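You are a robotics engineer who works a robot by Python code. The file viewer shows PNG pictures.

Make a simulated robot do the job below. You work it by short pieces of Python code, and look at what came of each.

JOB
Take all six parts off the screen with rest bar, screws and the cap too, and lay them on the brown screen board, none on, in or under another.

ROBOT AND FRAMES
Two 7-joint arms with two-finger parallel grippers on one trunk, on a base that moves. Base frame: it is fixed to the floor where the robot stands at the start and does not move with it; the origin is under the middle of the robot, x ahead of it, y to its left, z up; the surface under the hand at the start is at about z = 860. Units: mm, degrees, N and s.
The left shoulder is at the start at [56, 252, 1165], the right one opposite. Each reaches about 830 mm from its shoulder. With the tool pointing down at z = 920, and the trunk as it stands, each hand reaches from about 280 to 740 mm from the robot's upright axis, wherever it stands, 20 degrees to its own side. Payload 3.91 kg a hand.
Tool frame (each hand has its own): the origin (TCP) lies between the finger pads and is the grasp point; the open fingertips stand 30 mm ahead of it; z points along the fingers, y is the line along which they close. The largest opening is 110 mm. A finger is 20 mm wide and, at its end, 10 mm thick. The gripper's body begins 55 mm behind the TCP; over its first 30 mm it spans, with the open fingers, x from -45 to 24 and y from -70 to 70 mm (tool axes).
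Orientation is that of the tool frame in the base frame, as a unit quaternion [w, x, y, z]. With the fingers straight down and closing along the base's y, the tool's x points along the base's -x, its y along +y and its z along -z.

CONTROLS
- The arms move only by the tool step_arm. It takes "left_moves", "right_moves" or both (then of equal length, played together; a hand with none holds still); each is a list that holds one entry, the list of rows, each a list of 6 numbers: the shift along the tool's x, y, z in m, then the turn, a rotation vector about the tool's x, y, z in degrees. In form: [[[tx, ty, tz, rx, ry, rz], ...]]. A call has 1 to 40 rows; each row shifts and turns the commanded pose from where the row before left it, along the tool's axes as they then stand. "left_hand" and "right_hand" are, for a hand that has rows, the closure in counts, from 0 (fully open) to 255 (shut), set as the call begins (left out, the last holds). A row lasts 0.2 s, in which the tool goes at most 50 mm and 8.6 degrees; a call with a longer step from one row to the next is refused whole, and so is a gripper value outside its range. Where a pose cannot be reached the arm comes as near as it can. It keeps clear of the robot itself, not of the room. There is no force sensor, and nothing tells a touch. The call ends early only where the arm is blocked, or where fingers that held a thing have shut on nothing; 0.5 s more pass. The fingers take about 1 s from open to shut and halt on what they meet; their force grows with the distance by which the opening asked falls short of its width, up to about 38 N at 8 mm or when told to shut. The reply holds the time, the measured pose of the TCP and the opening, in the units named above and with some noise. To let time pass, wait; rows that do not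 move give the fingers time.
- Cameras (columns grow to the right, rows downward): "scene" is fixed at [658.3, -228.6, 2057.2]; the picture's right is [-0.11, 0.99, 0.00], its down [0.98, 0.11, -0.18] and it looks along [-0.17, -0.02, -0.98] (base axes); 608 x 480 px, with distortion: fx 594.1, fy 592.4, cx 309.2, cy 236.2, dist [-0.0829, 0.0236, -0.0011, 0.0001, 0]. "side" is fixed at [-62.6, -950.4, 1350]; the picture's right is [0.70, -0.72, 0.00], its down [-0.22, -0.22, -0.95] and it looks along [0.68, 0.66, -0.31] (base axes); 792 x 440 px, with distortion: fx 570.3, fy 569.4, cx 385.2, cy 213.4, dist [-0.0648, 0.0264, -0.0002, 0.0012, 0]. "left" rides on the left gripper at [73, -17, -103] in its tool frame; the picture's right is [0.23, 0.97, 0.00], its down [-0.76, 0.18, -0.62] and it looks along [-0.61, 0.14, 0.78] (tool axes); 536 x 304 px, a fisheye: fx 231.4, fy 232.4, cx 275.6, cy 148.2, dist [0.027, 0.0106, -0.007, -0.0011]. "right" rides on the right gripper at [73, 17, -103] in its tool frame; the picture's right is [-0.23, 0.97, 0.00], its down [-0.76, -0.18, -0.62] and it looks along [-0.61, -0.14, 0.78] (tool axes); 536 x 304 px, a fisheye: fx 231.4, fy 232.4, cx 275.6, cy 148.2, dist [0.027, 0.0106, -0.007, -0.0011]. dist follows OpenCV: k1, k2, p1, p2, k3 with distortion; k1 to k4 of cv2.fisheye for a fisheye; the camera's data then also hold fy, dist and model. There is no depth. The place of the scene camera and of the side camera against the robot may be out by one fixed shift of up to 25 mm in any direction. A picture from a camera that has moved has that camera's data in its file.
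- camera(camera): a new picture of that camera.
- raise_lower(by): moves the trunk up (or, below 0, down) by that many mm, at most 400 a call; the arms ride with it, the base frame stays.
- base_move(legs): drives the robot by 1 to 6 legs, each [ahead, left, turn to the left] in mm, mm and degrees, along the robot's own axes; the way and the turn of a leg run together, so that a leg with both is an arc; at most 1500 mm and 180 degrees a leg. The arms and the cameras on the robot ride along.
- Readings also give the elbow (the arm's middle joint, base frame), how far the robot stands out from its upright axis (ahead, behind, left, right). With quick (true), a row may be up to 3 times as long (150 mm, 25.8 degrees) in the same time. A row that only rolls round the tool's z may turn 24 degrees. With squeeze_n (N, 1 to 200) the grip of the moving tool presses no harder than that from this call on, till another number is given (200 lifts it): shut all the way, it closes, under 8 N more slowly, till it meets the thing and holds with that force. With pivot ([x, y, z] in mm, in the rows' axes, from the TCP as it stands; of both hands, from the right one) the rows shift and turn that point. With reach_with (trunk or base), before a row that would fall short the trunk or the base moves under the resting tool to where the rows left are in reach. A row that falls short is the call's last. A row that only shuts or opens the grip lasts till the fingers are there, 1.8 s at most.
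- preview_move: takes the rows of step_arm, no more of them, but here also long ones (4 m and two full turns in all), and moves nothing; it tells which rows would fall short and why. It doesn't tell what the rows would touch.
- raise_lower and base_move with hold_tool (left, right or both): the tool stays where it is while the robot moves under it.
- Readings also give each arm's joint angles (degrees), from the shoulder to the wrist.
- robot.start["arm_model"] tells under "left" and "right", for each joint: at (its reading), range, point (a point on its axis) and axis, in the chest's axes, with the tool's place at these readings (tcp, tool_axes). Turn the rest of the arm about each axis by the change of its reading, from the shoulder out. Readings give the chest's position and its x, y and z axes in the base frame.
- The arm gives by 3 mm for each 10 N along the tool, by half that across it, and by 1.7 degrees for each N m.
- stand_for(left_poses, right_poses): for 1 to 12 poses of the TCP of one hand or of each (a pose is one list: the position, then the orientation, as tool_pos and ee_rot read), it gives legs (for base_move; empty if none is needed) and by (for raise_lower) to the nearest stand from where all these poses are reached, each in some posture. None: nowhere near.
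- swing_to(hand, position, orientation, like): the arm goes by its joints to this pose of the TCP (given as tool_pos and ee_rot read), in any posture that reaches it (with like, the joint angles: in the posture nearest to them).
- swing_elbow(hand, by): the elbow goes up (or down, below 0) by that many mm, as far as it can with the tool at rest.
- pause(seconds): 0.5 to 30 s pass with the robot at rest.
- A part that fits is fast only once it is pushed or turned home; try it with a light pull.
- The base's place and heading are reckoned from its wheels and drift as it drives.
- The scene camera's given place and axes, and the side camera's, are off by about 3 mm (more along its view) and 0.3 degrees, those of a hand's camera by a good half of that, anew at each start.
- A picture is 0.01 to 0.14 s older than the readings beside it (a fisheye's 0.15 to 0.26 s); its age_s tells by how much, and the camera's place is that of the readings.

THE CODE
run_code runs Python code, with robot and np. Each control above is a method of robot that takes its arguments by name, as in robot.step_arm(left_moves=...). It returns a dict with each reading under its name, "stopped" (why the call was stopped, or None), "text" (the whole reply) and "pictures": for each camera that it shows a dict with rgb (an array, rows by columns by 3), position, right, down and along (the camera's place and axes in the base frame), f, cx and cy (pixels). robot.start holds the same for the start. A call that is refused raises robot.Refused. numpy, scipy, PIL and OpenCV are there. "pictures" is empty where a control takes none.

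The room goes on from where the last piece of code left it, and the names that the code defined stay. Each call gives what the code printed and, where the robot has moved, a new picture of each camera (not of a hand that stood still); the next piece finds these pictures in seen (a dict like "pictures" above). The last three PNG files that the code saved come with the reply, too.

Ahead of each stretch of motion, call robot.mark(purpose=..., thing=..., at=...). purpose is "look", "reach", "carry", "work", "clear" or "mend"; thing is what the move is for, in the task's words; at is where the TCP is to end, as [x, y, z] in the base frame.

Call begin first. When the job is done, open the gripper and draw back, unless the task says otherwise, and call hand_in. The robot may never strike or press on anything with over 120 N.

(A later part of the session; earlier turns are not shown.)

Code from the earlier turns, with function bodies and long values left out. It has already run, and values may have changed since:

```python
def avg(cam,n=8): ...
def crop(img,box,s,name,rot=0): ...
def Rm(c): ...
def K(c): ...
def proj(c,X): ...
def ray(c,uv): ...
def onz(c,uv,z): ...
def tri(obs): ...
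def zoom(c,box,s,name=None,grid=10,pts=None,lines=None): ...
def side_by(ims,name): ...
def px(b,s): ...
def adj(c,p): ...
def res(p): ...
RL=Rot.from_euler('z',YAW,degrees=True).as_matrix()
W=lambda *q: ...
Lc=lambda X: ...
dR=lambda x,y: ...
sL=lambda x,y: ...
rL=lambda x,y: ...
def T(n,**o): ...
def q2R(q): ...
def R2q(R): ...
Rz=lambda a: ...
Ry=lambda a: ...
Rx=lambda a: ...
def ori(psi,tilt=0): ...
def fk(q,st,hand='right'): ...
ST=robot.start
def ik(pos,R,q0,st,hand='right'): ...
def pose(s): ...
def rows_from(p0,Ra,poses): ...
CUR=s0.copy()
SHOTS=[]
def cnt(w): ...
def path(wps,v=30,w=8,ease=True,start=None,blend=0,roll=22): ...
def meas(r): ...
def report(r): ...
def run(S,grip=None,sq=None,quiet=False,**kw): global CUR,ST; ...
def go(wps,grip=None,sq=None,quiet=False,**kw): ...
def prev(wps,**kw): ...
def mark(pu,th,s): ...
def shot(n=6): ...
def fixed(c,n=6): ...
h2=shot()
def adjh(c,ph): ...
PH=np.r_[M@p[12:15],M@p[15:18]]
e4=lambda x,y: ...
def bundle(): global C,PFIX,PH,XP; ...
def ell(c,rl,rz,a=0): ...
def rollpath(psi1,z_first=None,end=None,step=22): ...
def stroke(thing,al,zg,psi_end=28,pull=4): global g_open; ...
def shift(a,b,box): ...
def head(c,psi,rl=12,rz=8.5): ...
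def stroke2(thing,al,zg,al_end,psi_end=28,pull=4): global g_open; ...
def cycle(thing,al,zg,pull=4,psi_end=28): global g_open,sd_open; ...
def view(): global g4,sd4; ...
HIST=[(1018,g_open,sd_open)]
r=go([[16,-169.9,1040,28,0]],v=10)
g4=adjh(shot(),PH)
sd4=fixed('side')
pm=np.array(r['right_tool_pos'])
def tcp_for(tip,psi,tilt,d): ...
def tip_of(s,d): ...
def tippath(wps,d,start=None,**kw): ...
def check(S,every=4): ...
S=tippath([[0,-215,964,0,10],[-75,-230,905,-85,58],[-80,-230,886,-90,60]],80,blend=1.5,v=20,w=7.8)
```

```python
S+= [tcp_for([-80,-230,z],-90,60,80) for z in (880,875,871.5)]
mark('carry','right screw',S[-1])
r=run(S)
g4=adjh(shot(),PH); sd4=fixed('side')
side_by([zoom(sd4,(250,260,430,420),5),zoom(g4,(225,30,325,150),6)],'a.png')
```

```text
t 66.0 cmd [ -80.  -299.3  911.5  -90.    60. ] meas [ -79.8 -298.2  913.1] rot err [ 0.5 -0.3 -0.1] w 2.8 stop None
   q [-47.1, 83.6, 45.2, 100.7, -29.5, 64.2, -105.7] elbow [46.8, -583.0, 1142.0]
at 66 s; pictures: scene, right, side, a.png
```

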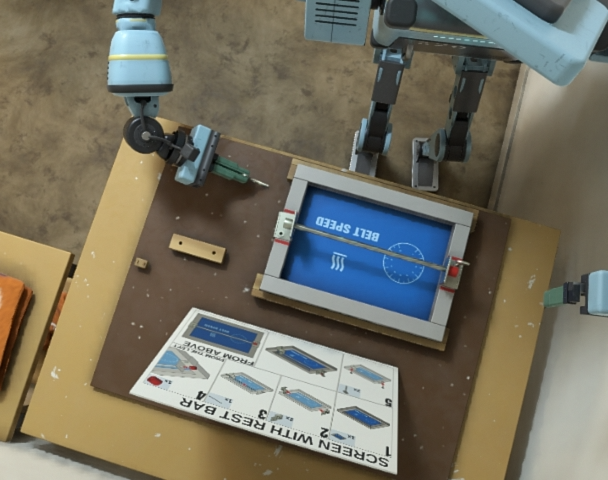

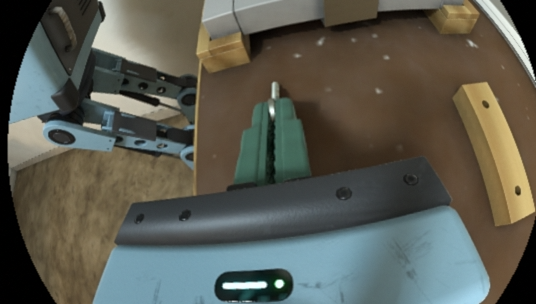

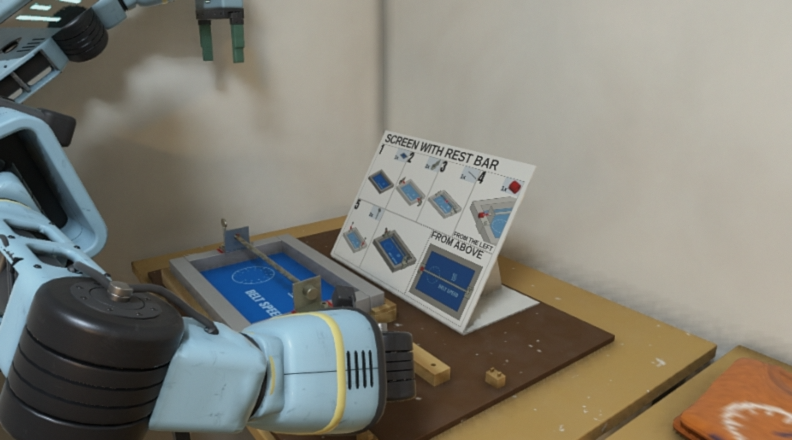

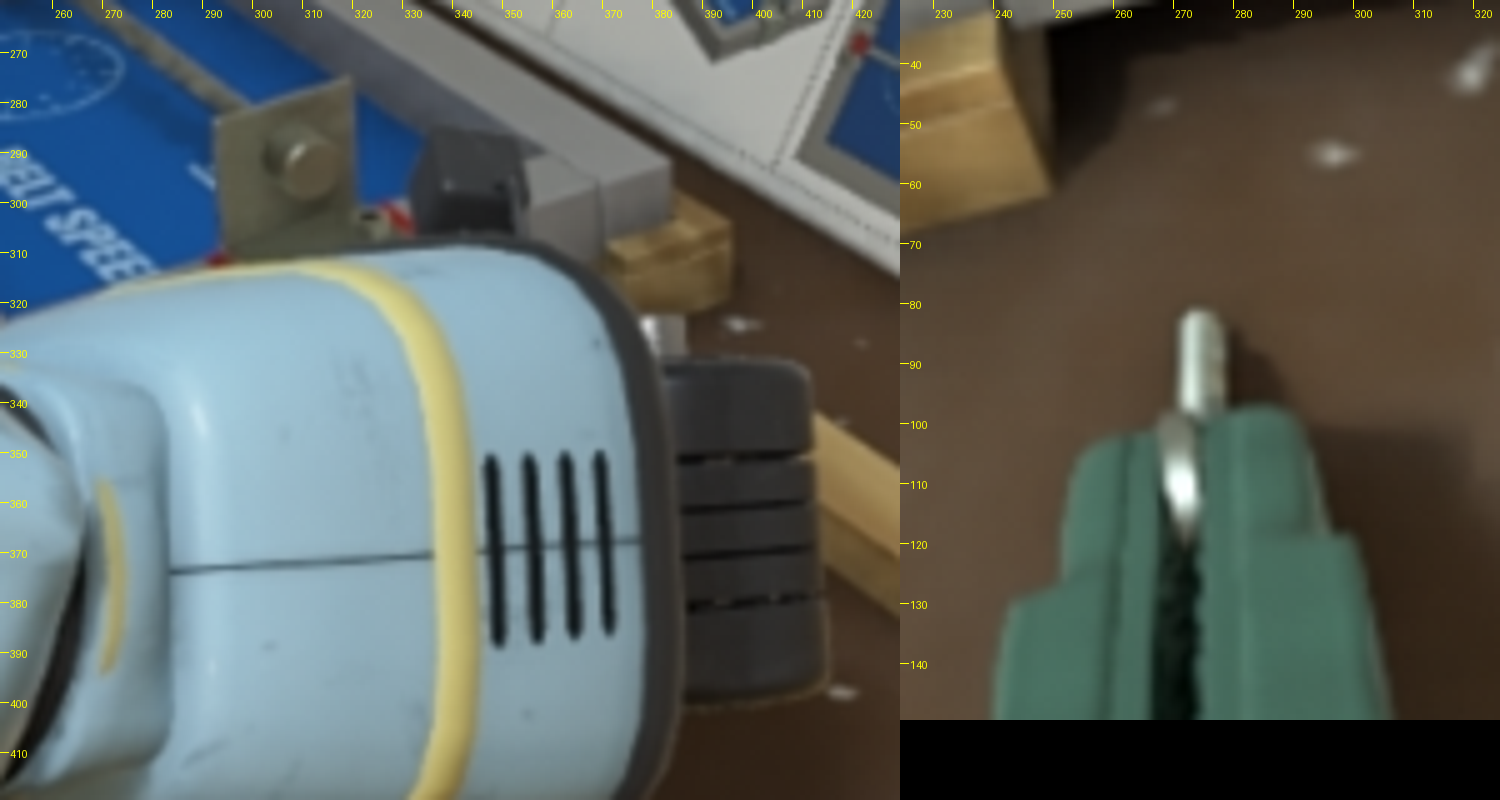

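```python
mark('clear','right screw',CUR)
r=run([CUR.copy()],grip=cnt(34))
S=path([[-78,-300,975,-90,52],[-60,-200,1060,-90,32],[-25,80,1062,-90,4],[-16.4,169,1045,-90,0]],v=35,blend=1.5)
check(S)
```

```text
t 66.8 cmd [ -80.  -299.3  911.5  -90.    60. ] meas [ -80.2 -299.7  911.2] rot err [-0.   0.1 -0.1] w 33.4 stop None
   q [-47.2, 83.7, 45.2, 100.8, -30.1, 64.0, -105.1] elbow [51.0, -584.9, 1140.6]
18 rows; max 33.48297380950311 5.0138783429079945
[ -79.5 -299.5  928.2  -90.    57.9] q [-45.8  81.8  48.7 102.7 -35.   65.8 -99.2] 0.0 elb [-363.3 -514.4 1138. ] wr [ -79.6 -460.4 1029.2]
[ -66.2 -234.  1030.4  -90.    38.9] q [-36.9  87.2  64.1 118.9 -57.2  71.3 -58.3] 0.0 elb [-331.5 -510.  1158.9] wr [ -66.2 -353.4 1178.3]
[ -49.  -112.1 1060.6  -90.    23.2] q [-35.6 113.7  67.5 122.5 -66.   67.9 -28.8] 0.0 elb [-212.7 -448.8 1236.2] wr [ -49.1 -187.  1235.2]
[ -32.4   20.8 1061.6  -90.     9.9] q [-38.  145.   70.1 109.9 -67.3  70.2 -11.7] 0.0 elb [-119.1 -305.  1292.2] wr [ -32.5  -12.  1248.7]
[ -18.   152.6 1048.1  -90.     0.7] q [-56.9 147.   90.  109.4 -82.2  79.8  -3.6] 115.2 elb [ -89.5 -288.2 1212.4] wr [ -39.9   16.  1228.6]
[ -16.4  169.  1045.   -90.     0. ] q [-57.5 147.   90.  109.6 -82.9  78.8  -3.4] 131.0 elb [ -89.  -288.1 1209.5] wr [ -40.7   16.4 1224.5]
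every row is in reach
at 67 s; pictures: scene, right, side
```

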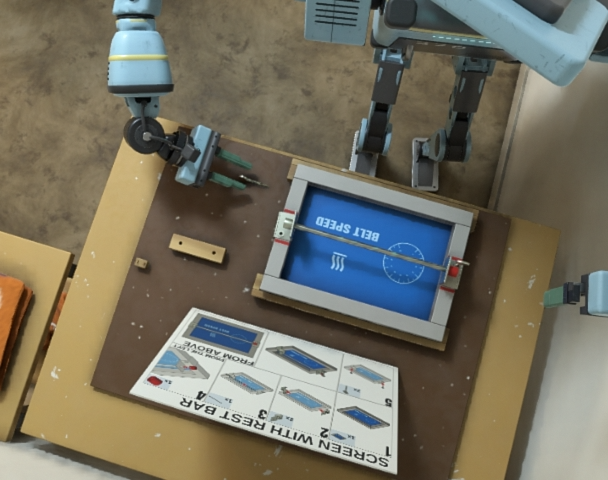

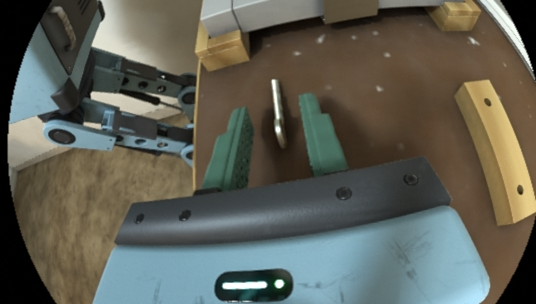

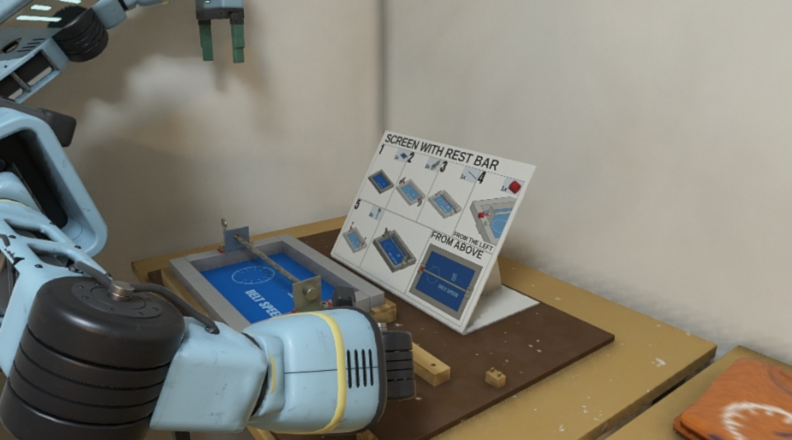

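```python
def postures(s,n=60,seed=0):
    rng=np.random.default_rng(seed); rg=np.array(robot.start['arm_model']['right']['range']); out=[]
    for _ in range(n):
        q0=rng.uniform(rg[:,0],rg[:,1]); q,e=ik(*pose(np.array(s,float)),q0,ST)
        q[6]=(q[6]+180)%360-180
        if e<.5: out.append((q,Lc(fk(q,ST)[2][3])))
    out.sort(key=lambda x:x[1][2]); return out
for s in (S[4],S[8],S[-1]):
    o=[x for x in postures(s,50) if x[0][5]>0]; print(s)
    for q,e in o[::max(1,len(o)//8)]: print('  ',q,e)
```

```text
[ -66.2 -234.  1030.4  -90.    38.9]
   [ 39.7  46.3  19.4 118.9 -81.7 115.  -42.4] [-274.8 -412.7  958.6]
   [ 30.3  64.   14.8 118.9 -72.7  95.7 -46.9] [-308.6 -474.3 1030.2]
   [ 20.8  76.1  15.3 118.9 -65.7  83.1 -51.7] [-323.7 -499.8 1091.6]
   [-25.6  86.8  53.3 118.9 -57.8  71.9 -57.9] [-331.3 -509.9 1155.2]
   [-40.4  87.2  67.6 118.9 -57.1  71.1 -58.4] [-331.6 -510.  1160. ]
   [115.6  92.6 -89.2 118.9 -56.3  70.1 -59.1] [-331.8 -510.1 1166.1]
   [ 59.   94.6 -35.3 118.9 -53.2  66.8 -61.6] [-332.3 -509.5 1186.8]
   [ 130.5  -18.   103.7  118.9   81.3  114.1 -177.8] [-106.7  -56.2 1251.4]
   [  15.5  128.8  -17.8  118.9   -9.9   45.8 -100.9] [-301.7 -435.2 1360.3]
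   [ 170.     8.3  141.3  118.9   53.4   67.  -158.8] [-193.3 -215.  1423.2]
   [ 170.     8.3  141.3  118.9   53.4   67.  -158.8] [-193.3 -214.9 1423.2]
[ -49.  -112.1 1060.6  -90.    23.2]
   [ 70.7  43.4 -18.3 122.5 -89.9 115.  -19. ] [-168.4 -368.6 1016. ]
   [ 74.5  50.  -25.5 122.5 -86.4 107.5 -19.3] [-174.1 -394.4 1043.9]
   [116.1  67.5 -79.3 122.5 -72.8  79.1 -24.5] [-200.9 -449.3 1176.7]
   [130.7  67.7 -96.3 122.5 -69.5  73.4 -26.4] [-206.8 -450.8 1206.5]
   [ 139.9   66.9 -107.1  122.5  -67.3   69.8  -27.9] [-210.6 -449.9 1225.9]
   [-33.8 114.   65.4 122.5 -65.4  67.2 -29.2] [-213.5 -448.2 1240.5]
   [-20.3 117.9  48.8 122.5 -60.2  60.5 -33. ] [-220.7 -440.1 1277.4]
   [ -4.3 129.6  26.1 122.5 -45.9  47.9 -44.6] [-234.4 -406.4 1348.4]
   [  3.1 147.    9.4 122.5 -18.4  37.3 -69.1] [-247.6 -336.7 1418.2]
[ -16.4  169.  1045.   -90.     0. ]
   [ 102.5    0.9  -61.7   80.3 -107.5  115.    -7.6] [ -82.3 -107.  1113.3]
   [ 102.5    0.9  -61.7   80.3 -107.5  115.    -7.6] [ -82.3 -107.  1113.3]
   [112.1   4.7 -75.2  80.3 -94.3 104.1  -5.4] [ -74.3 -125.4 1162.3]
   [114.    5.2 -77.9  80.3 -91.9 102.   -5.3] [ -74.  -127.8 1172.3]
   [120.7   6.  -87.   80.3 -84.   94.8  -5.5] [ -75.7 -132.6 1206.2]
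   [ 130.8    5.4 -100.7   80.3  -71.8   84.2   -7.8] [ -86.3 -130.9 1256.7]
   [ 131.4    5.2 -101.6   80.3  -71.1   83.6   -8. ] [ -87.3 -130.5 1259.8]
   [ 131.7    5.2 -102.1   80.3  -70.6   83.2   -8.1] [ -87.8 -130.2 1261.5]
   [ 137.8    3.4 -110.5   80.3  -62.6   77.   -10.9] [ -99.7 -123.  1290.8]
at 67 s; pictures: none, as the robot has not moved
```

```python
mark('reach','left screw',[-16.4,169,1003])
r=run(S); print(r['text'])
g=adjh(shot(),PH); sd5=fixed('side'); sc5=fixed('scene')
c0=[-16.4,169,980.5]; Ls=[head(c0,-90),[W(c0[0],c0[1],931),W(c0)]]
side_by([zoom(g,(225,35,325,125),9,lines=Ls),zoom(sd5,(200,180,260,260),10,lines=Ls)],'a.png')
```

```text
t 73.3 cmd [ -16.4  169.  1045.   -90.     0. ] meas [ -14.6  168.7 1045.9] rot err [-0.1 -0.1 -0.2] w 33.4 stop None
   q [115.7, 5.1, -80.1, 79.8, -90.1, 100.3, -5.1] elbow [390.4, -253.0, 1184.3]
time: 73.3
left_tool_pos: [583.7, 130.6, 1318.7]
left_ee_rot: [0.001, 0.0, 1.0, 0.0]
left_gripper_width: 110.1
left_joint angles: [152.0, -1.6, -118.3, 21.9, 130.7, -115.2, 23.1]
left_elbow: [326.4, 216.3, 1359.5]
right_tool_pos: [498.4, 30.8, 1045.9]
right_ee_rot: [0.001, 0.766, 0.643, 0.0]
right_gripper_width: 33.4
right_joint angles: [115.7, 5.1, -80.1, 79.8, -90.1, 100.3, -5.1]
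right_elbow: [390.4, -253.0, 1184.3]
right joints allow a turn about the tool's z of: [170.0, -160.0]
trunk travel left (down, up): [-426.0, 88.0]
robot x, y, heading: [-0.5, 1.7, 0.3]
stands out: [633.0, 280.0, 316.0, 319.0]
chest position: [37.2, 1.1, 1173.4]
chest axes: [[0.9143, 0.0, -0.4051], [0.0001, 1.0, 0.0002], [0.4051, -0.0002, 0.9143]]
at 73 s; pictures: scene, right, side, a.png
```

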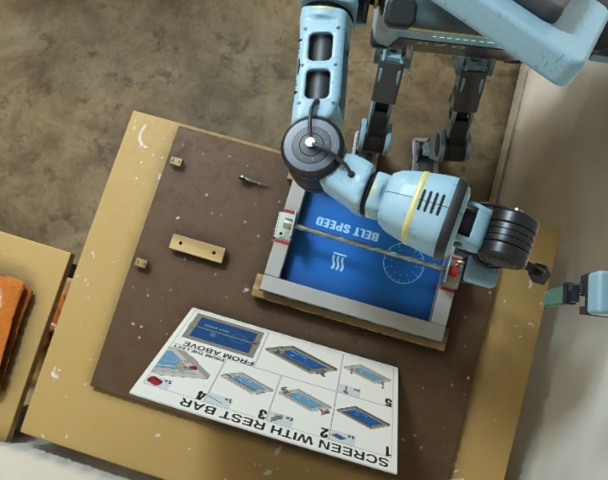

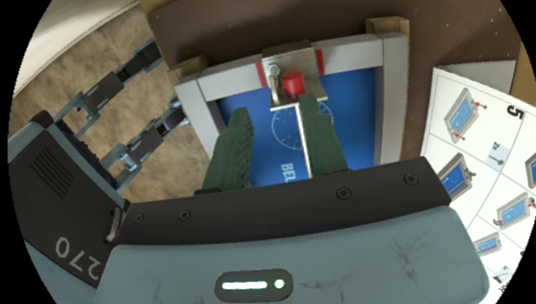

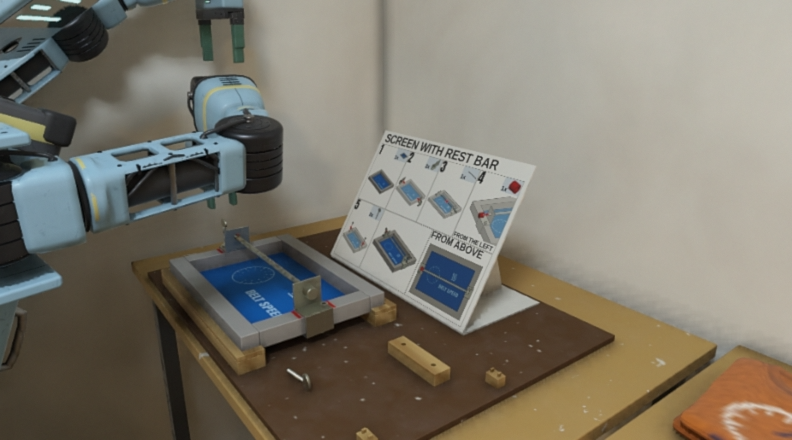

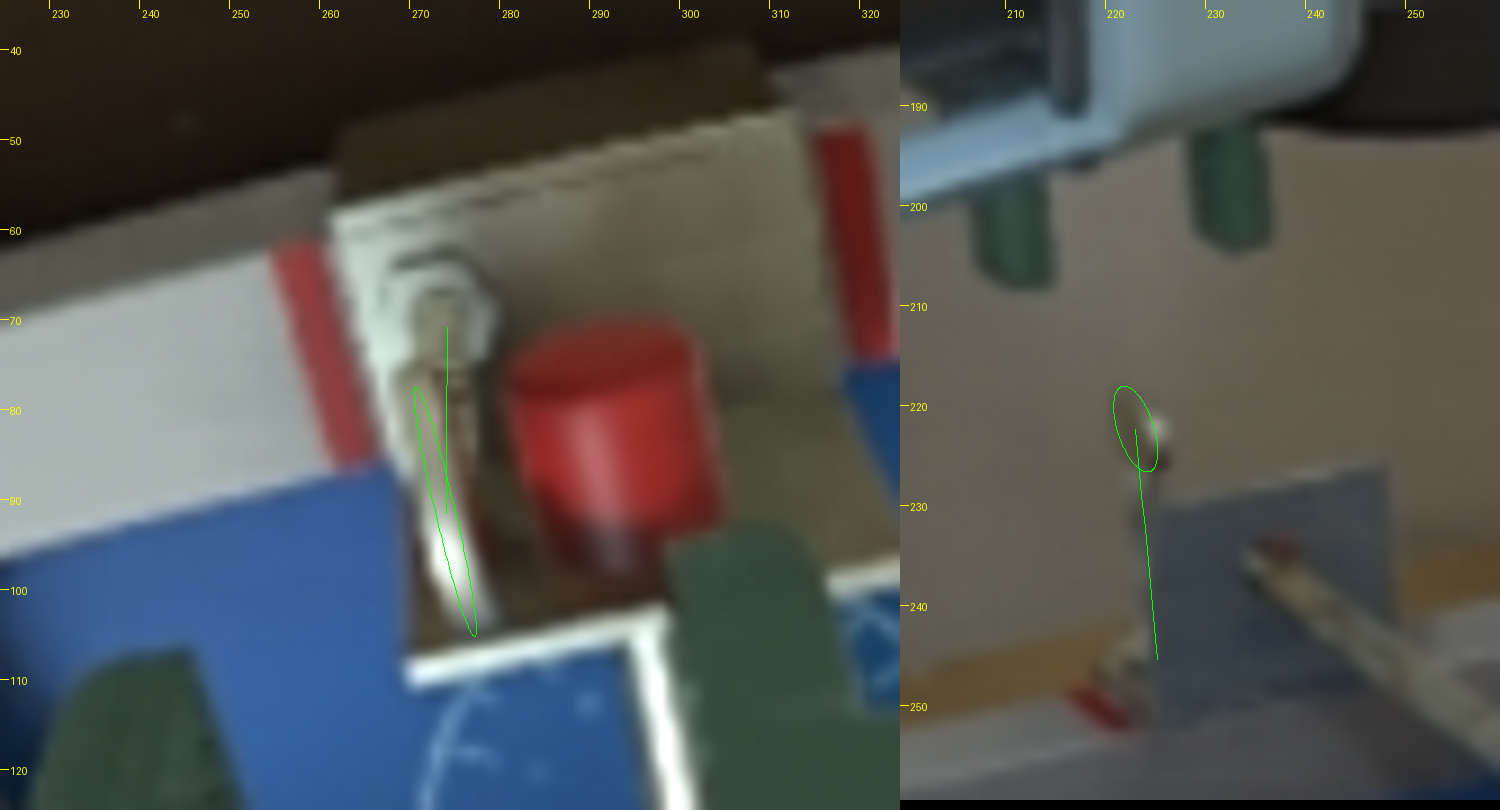

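```python
MT=np.array([[-0.23,0.97,0],[-0.76,-0.18,-0.62],[-0.61,-0.14,0.78]])
MT=Rm(robot.start['pictures']['right'])@q2R(robot.start['right_ee_rot'])
def tcp_of(c):
    R=Rm(c).T@MT; return Lc(c['position']-R@[73,17,-103])
print(tcp_of(SHOTS[-1]),tcp_of(h2),Lc(onz(g,(273.3,89.8),980.5)))
gL=g
r=go([[-16.9,169.4,1003,-90,0]],v=15)
g_open=adjh(shot(),PH); print(tcp_of(SHOTS[-1]))
r=run([CUR.copy()],grip=255); assert 1.5<r['right_gripper_width']<5
g1=adjh(shot(),PH)
mark('work','left screw',CUR)
r=run(rollpath(60,step=20))
g4=adjh(shot(),PH); sd4=fixed('side')
side_by([zoom(s,(235,40,325,150),6) for s in (g_open,g1,g4)],'b.png')
side_by([zoom(s,(200,200,260,270),10) for s in (sd5,sd4)],'a.png')
```

```text
[ -15.8  169.7 1045. ] [  16.4 -167.2 1045.4] [-16.6 170.6 980.5]
t 74.4 cmd [ -16.9  169.4 1003.   -90.     0. ] meas [ -14.8  170.  1004.7] rot err [ 0.1 -0.1 -0.2] w 33.4 stop None
   q [112.0, 5.7, -82.5, 81.2, -93.0, 96.9, -4.9] elbow [391.2, -255.4, 1157.1]
[ -15.6  169.3 1003. ]
t 75.2 cmd [ -16.9  169.4 1003.   -90.     0. ] meas [ -16.5  168.1 1003.8] rot err [ 0.   0.  -0.2] w 2.7 stop None
   q [112.0, 5.8, -82.5, 81.3, -93.0, 96.9, -4.8] elbow [391.2, -255.4, 1157.1]
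t 77.5 cmd [ -16.9  169.4 1003.    60.     0. ] meas [ -16.7  170.1 1004.2] rot err [ 0.6 -0.   0.2] w 2.7 stop None
   q [113.1, 6.2, -83.9, 81.8, -91.8, 95.2, -154.9] elbow [389.7, -259.9, 1165.8]
at 77 s; pictures: scene, right, side, b.png, a.png
```

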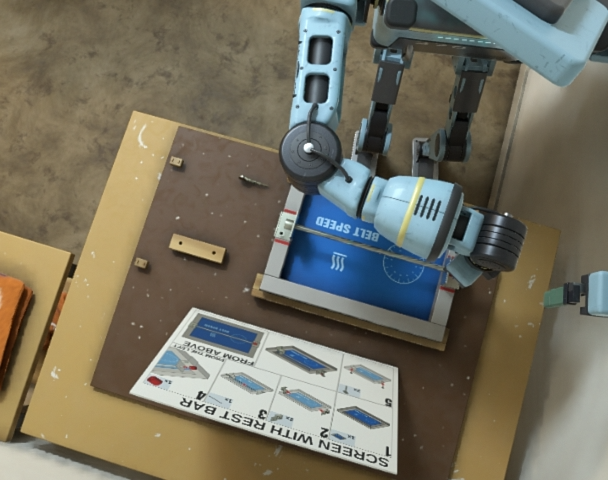

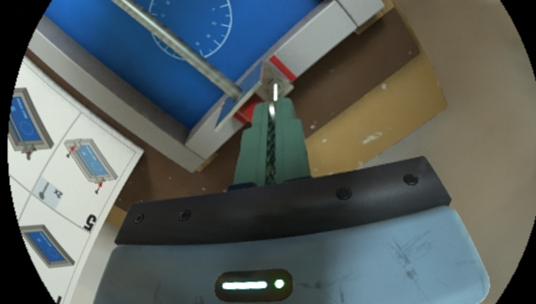

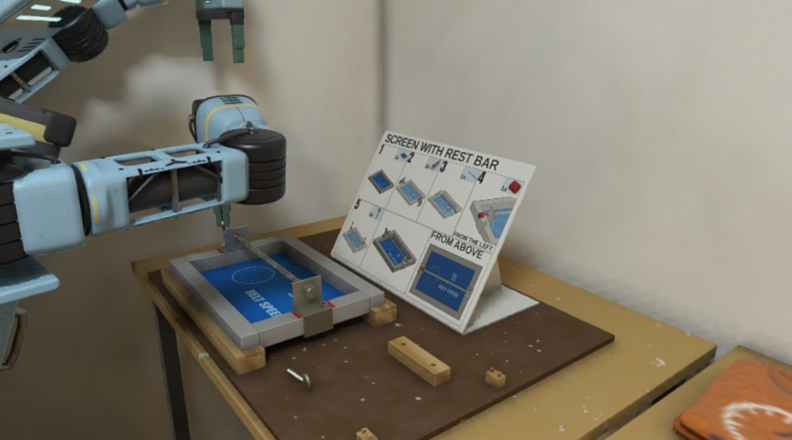

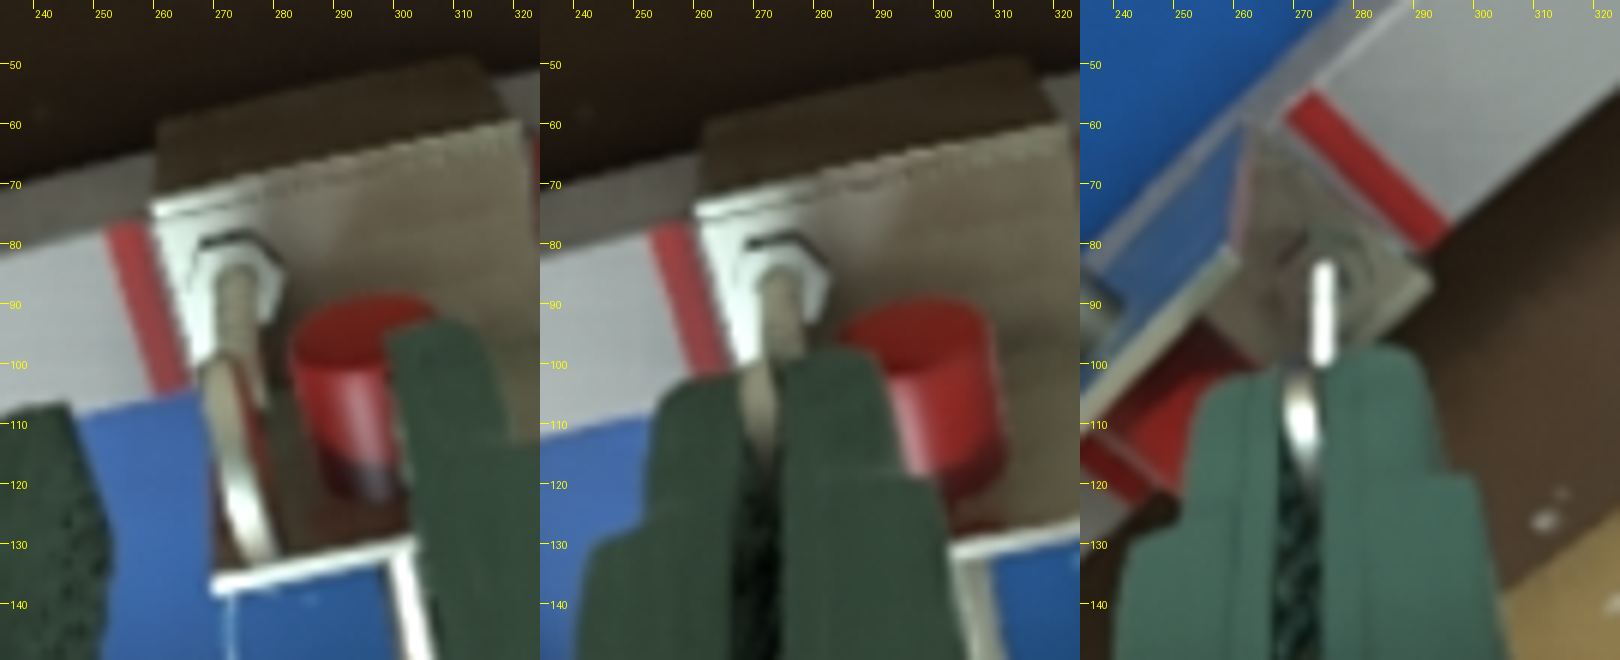

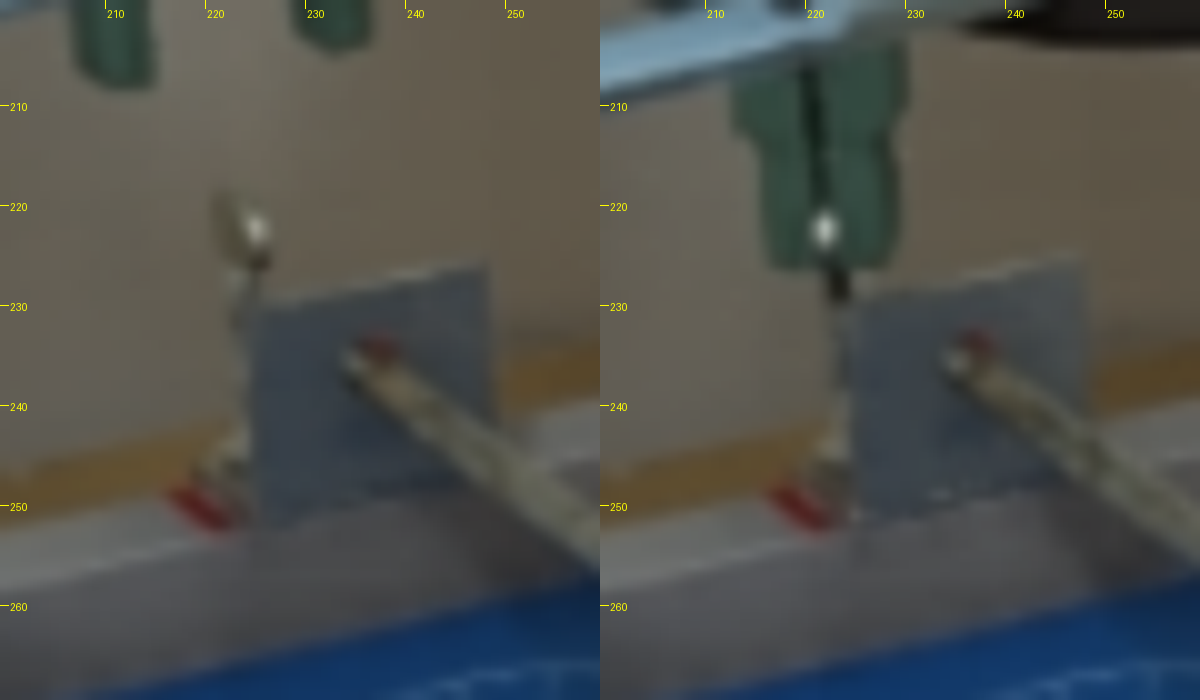

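```python
def cycle(thing,al,zg,pull=4,psi_end=28):
    global g_open,sd_open
    mark('reach',thing,[*al,zg])
    run([CUR.copy()],grip=cnt(34),quiet=True)
    r=run(rollpath(CUR[3]-180,z_first=zg,end=[*al,zg]),quiet=True)
    g_open=adjh(shot(3),PH); sd_open=fixed('side',4)
    r=run([CUR.copy()],grip=255,quiet=True); z1=r['right_tool_pos'][2]; w=r['right_gripper_width']
    assert 1.5<w<5
    mark('work',thing,[*al,zg+pull])
    r=run(rollpath(psi_end,z_first=zg+pull,step=21)); rise=r['right_tool_pos'][2]-z1
    print('w',w,'rise',round(rise,1))
    return rise
HL=[]
for k,zg in enumerate((1004,1004.5,1005)):
    cycle('left screw',[-16.9,169.6],zg,pull=.5,psi_end=60); HL.append((g_open,sd_open))
g4=adjh(shot(),PH); sd4=fixed('side')
side_by([zoom(s,(235,40,325,150),4) for s in [h[0] for h in HL]+[g4]],'b.png')
side_by([zoom(s,(205,200,255,270),8) for s in [h[1] for h in HL]+[sd4]],'a.png')
```

```text
t 83.6 cmd [ -16.9  169.6 1004.5   60.     0. ] meas [ -15.2  171.1 1004.8] rot err [ 0.3 -0.1 -0.1] w 2.5 stop None
   q [113.1, 5.9, -83.8, 81.3, -91.7, 95.6, -154.9] elbow [395.4, -256.8, 1166.0]
w 2.5 rise 0.0
t 90.2 cmd [ -16.9  169.6 1005.    60.     0. ] meas [ -16.4  170.4 1006.6] rot err [ 0.5  0.1 -0.2] w 2.6 stop None
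   q [113.0, 5.9, -83.5, 81.3, -91.7, 95.7, -154.9] elbow [391.1, -258.5, 1163.8]
w 2.7 rise 1.1
t 96.2 cmd [ -16.9  169.6 1005.5   60.     0. ] meas [ -15.   170.7 1005.9] rot err [ 0.4 -0.2 -0.2] w 3.0 stop None
   q [113.1, 5.8, -83.6, 81.3, -91.8, 95.8, -154.7] elbow [393.2, -258.7, 1166.2]
w 3.0 rise 0.1
at 96 s; pictures: scene, side, b.png, a.png
```

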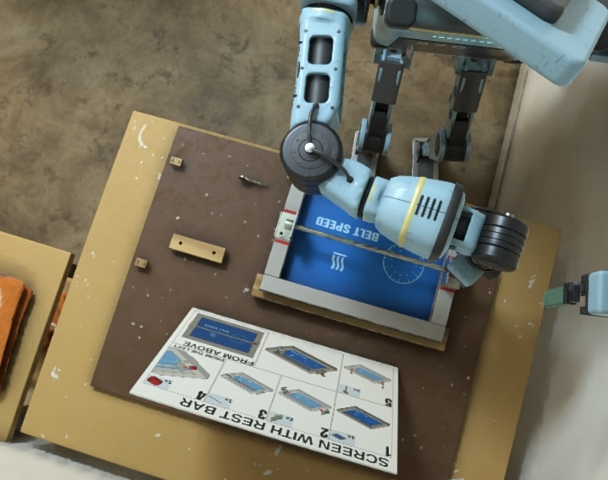

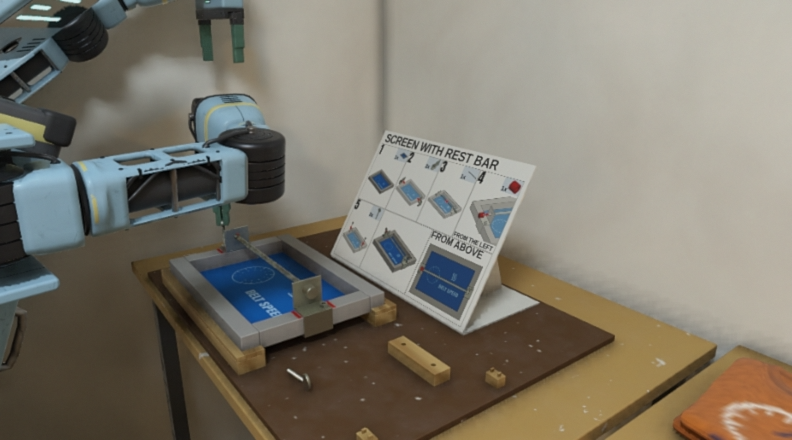

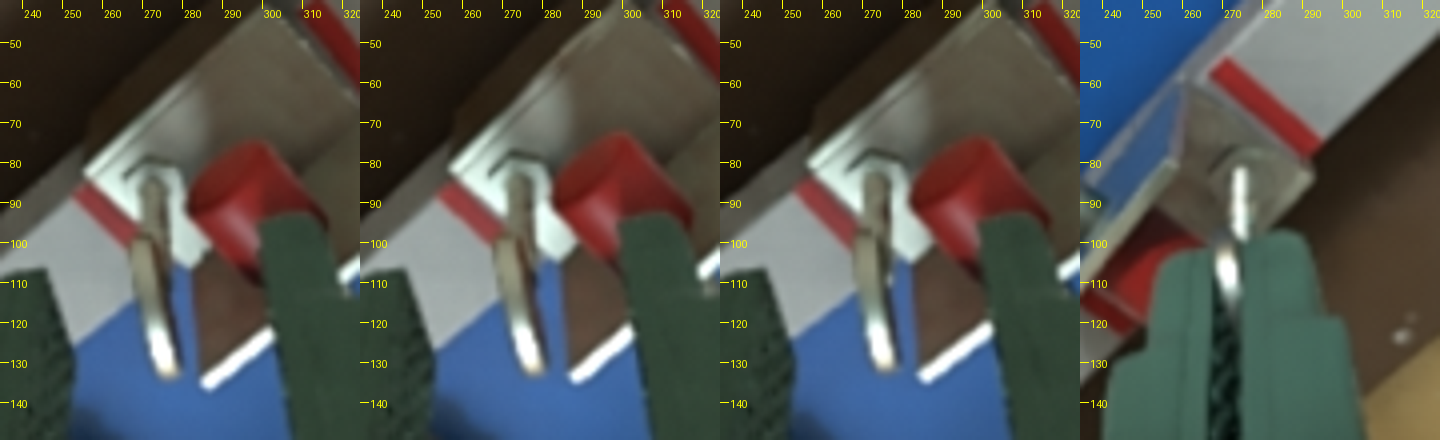

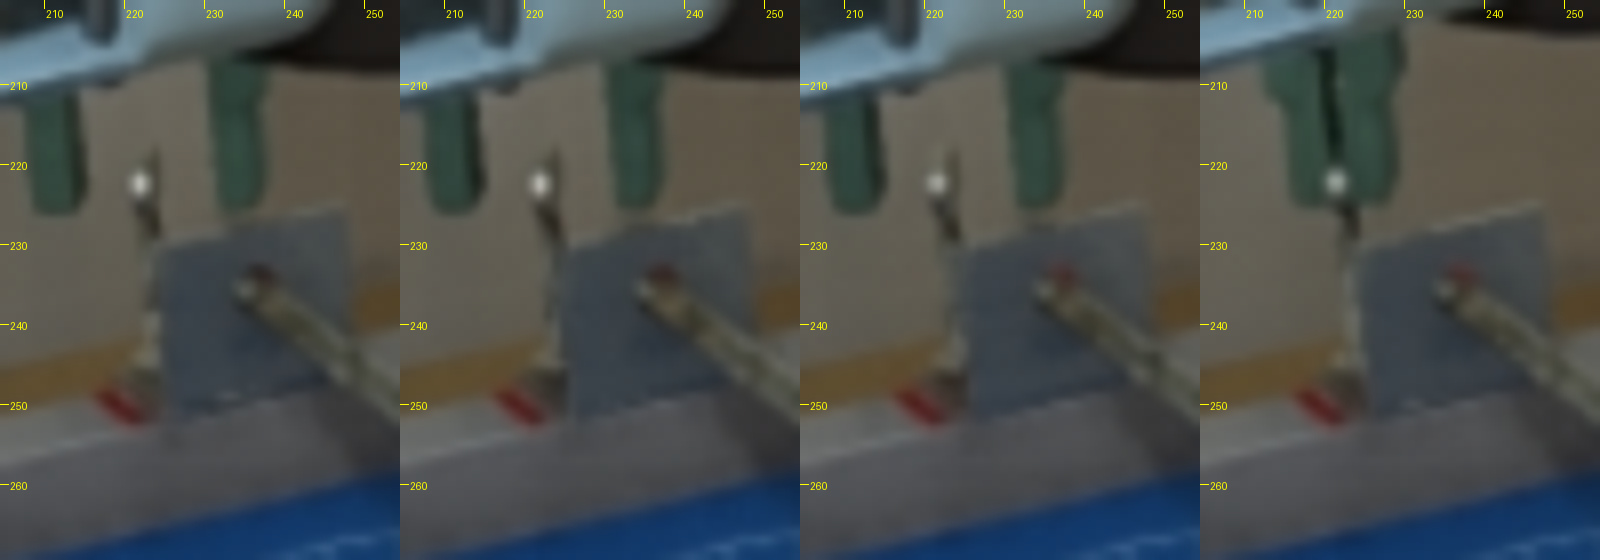

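```python
HL=[]
for zg,pl in ((1004.5,.5),(1005,.5),(1005.5,.5),(1006,4)):
    cycle('left screw',[-16.9,169.6],zg,pull=pl,psi_end=60 if pl<1 else 63); HL.append((g_open,sd_open))
g5=adjh(shot(),PH); sd5=fixed('side')
side_by([zoom(s,(235,40,325,150),6) for s in [HL[-1][0],g4,g5]],'b.png')
side_by([zoom(s,(205,200,255,270),10) for s in [HL[-1][1],sd4,sd5]],'a.png')
```

```text
t 102.2 cmd [ -16.9  169.6 1005.    60.     0. ] meas [ -16.4  170.4 1005.4] rot err [ 0.4 -0.2 -0.1] w 2.8 stop None
   q [113.0, 5.9, -83.5, 81.5, -92.0, 95.7, -154.8] elbow [390.7, -257.7, 1163.7]
w 2.9 rise 0.5
t 108.4 cmd [ -16.9  169.6 1005.5   60.     0. ] meas [ -15.6  171.  1006.9] rot err [ 0.4 -0.4  0.2] w 3.1 stop None
   q [113.1, 6.0, -83.5, 81.7, -92.1, 95.7, -154.7] elbow [390.4, -255.4, 1165.1]
w 3.1 rise 0.0
t 114.7 cmd [ -16.9  169.6 1006.    60.     0. ] meas [ -17.4  170.7 1005.7] rot err [ 0.4 -0.2  0.2] w 2.4 stop None
   q [113.1, 5.9, -83.4, 81.4, -91.9, 95.8, -155.1] elbow [390.9, -258.6, 1163.4]
w 2.5 rise -1.2
t 121.0 cmd [ -16.9  169.6 1010.    63.     0. ] meas [ -15.9  170.7 1008.8] rot err [ 0.3  0.1 -0. ] w 2.8 stop None
   q [113.2, 5.9, -83.5, 81.0, -91.4, 95.9, -158.2] elbow [387.2, -254.2, 1166.1]
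w 2.8 rise 2.1
at 121 s; pictures: scene, right, side, b.png, a.png
```

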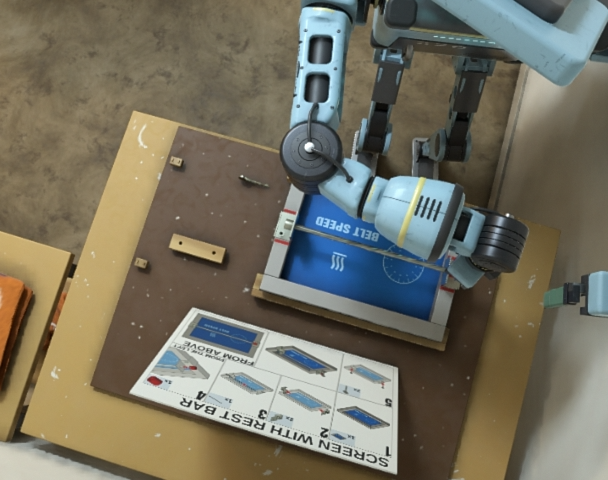

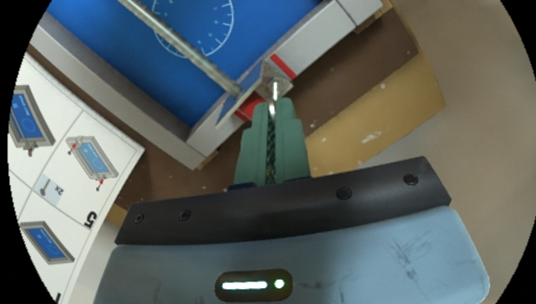

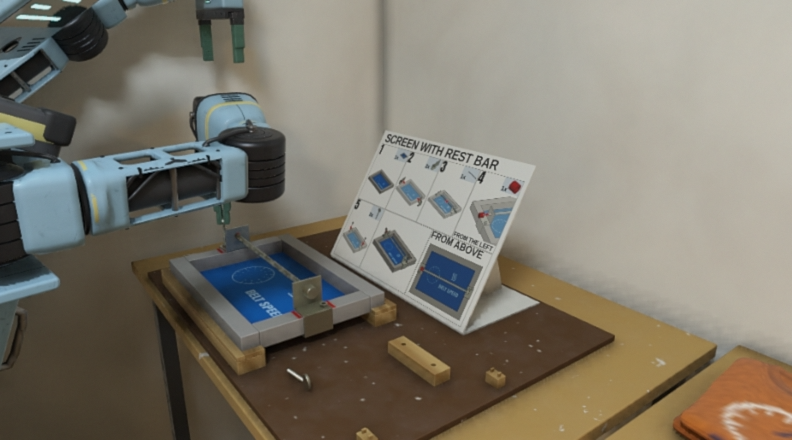

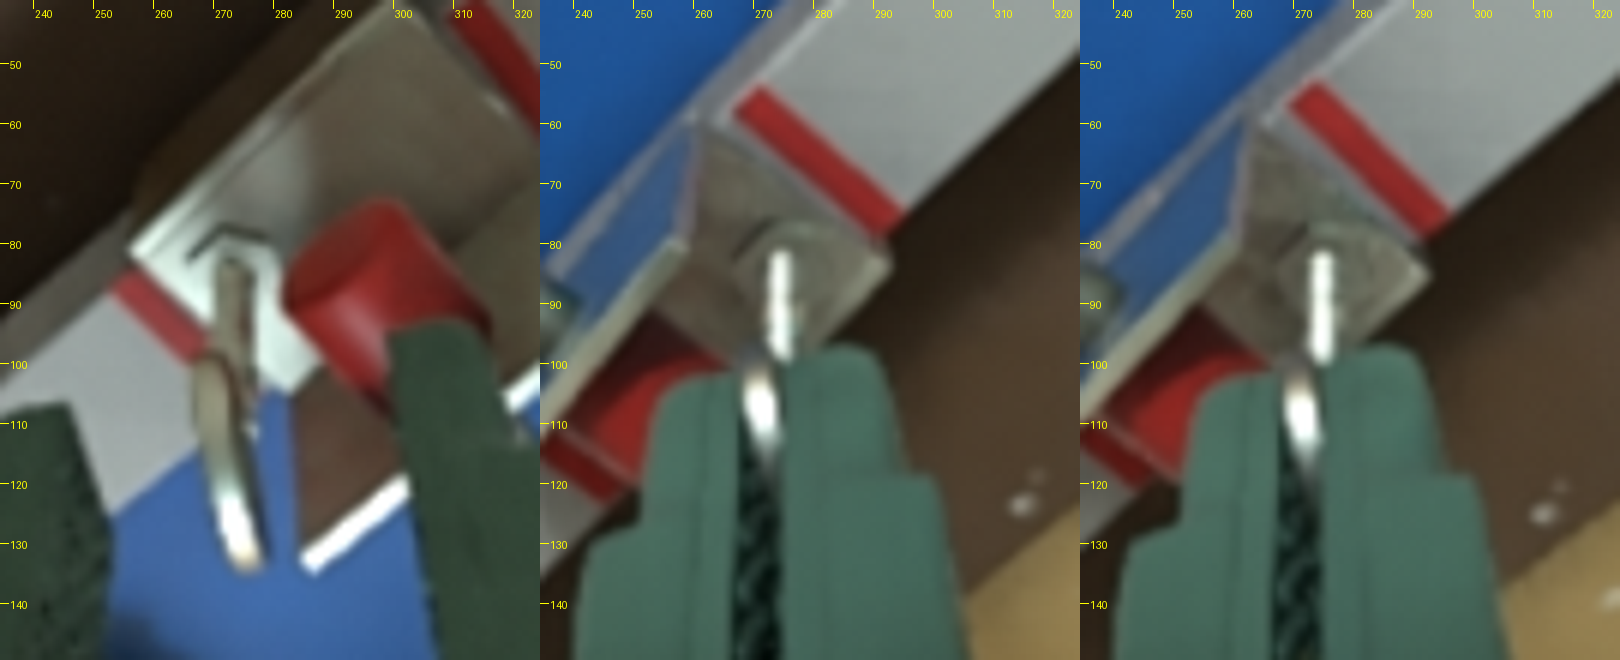

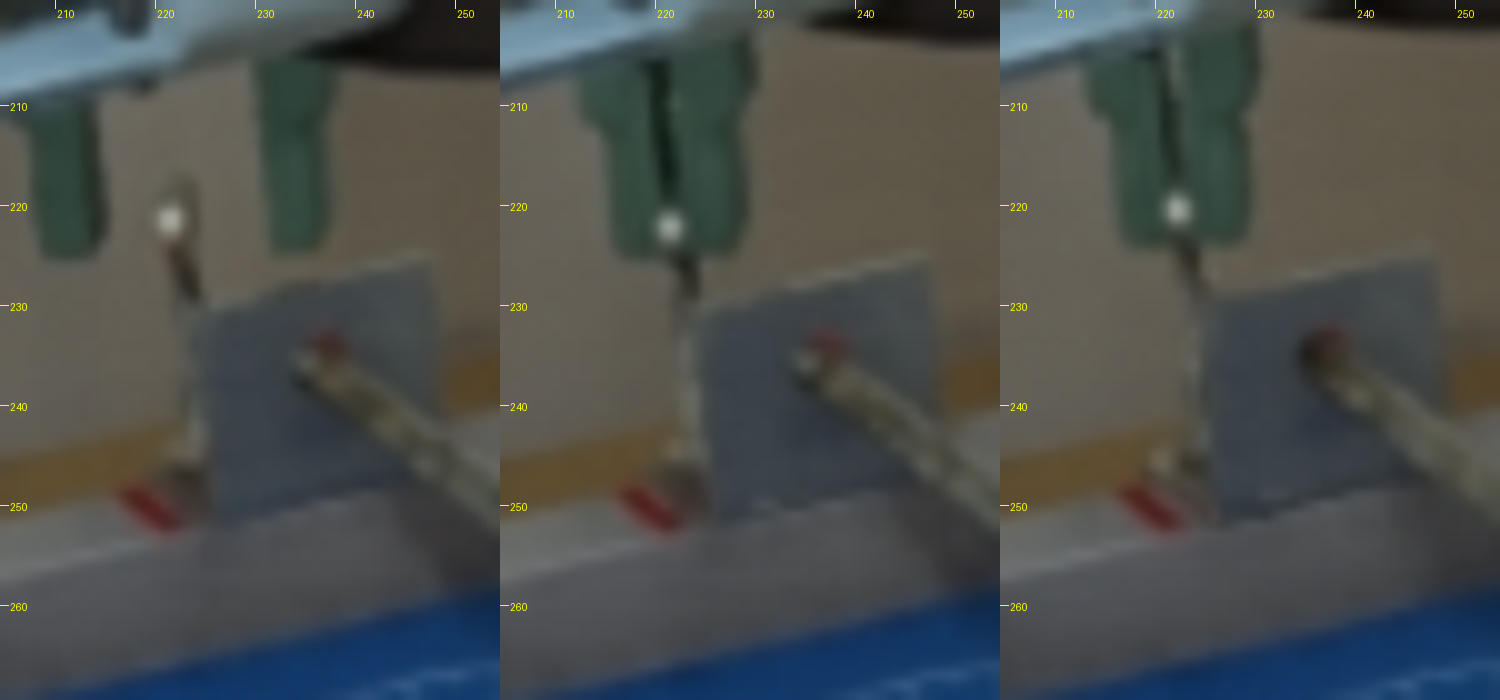

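```python
cycle('left screw',[-16.9,169.6],1006.5,pull=4.5,psi_end=30)
g6=adjh(shot(),PH); sd6=fixed('side')
side_by([zoom(s,(235,40,325,150),6) for s in [g_open,g6]],'b.png')
side_by([zoom(s,(205,200,255,270),10) for s in [sd_open,sd5,sd6]],'a.png')
```

```text
t 127.1 cmd [ -16.9  169.6 1011.    30.     0. ] meas [ -15.4  169.6 1010.9] rot err [-0.1 -0.   0. ] w 2.6 stop None
   q [113.3, 5.6, -83.1, 80.8, -91.6, 96.8, -125.1] elbow [390.4, -254.3, 1165.6]
w 2.8 rise 4.4
at 127 s; pictures: scene, right, side, b.png, a.png
```

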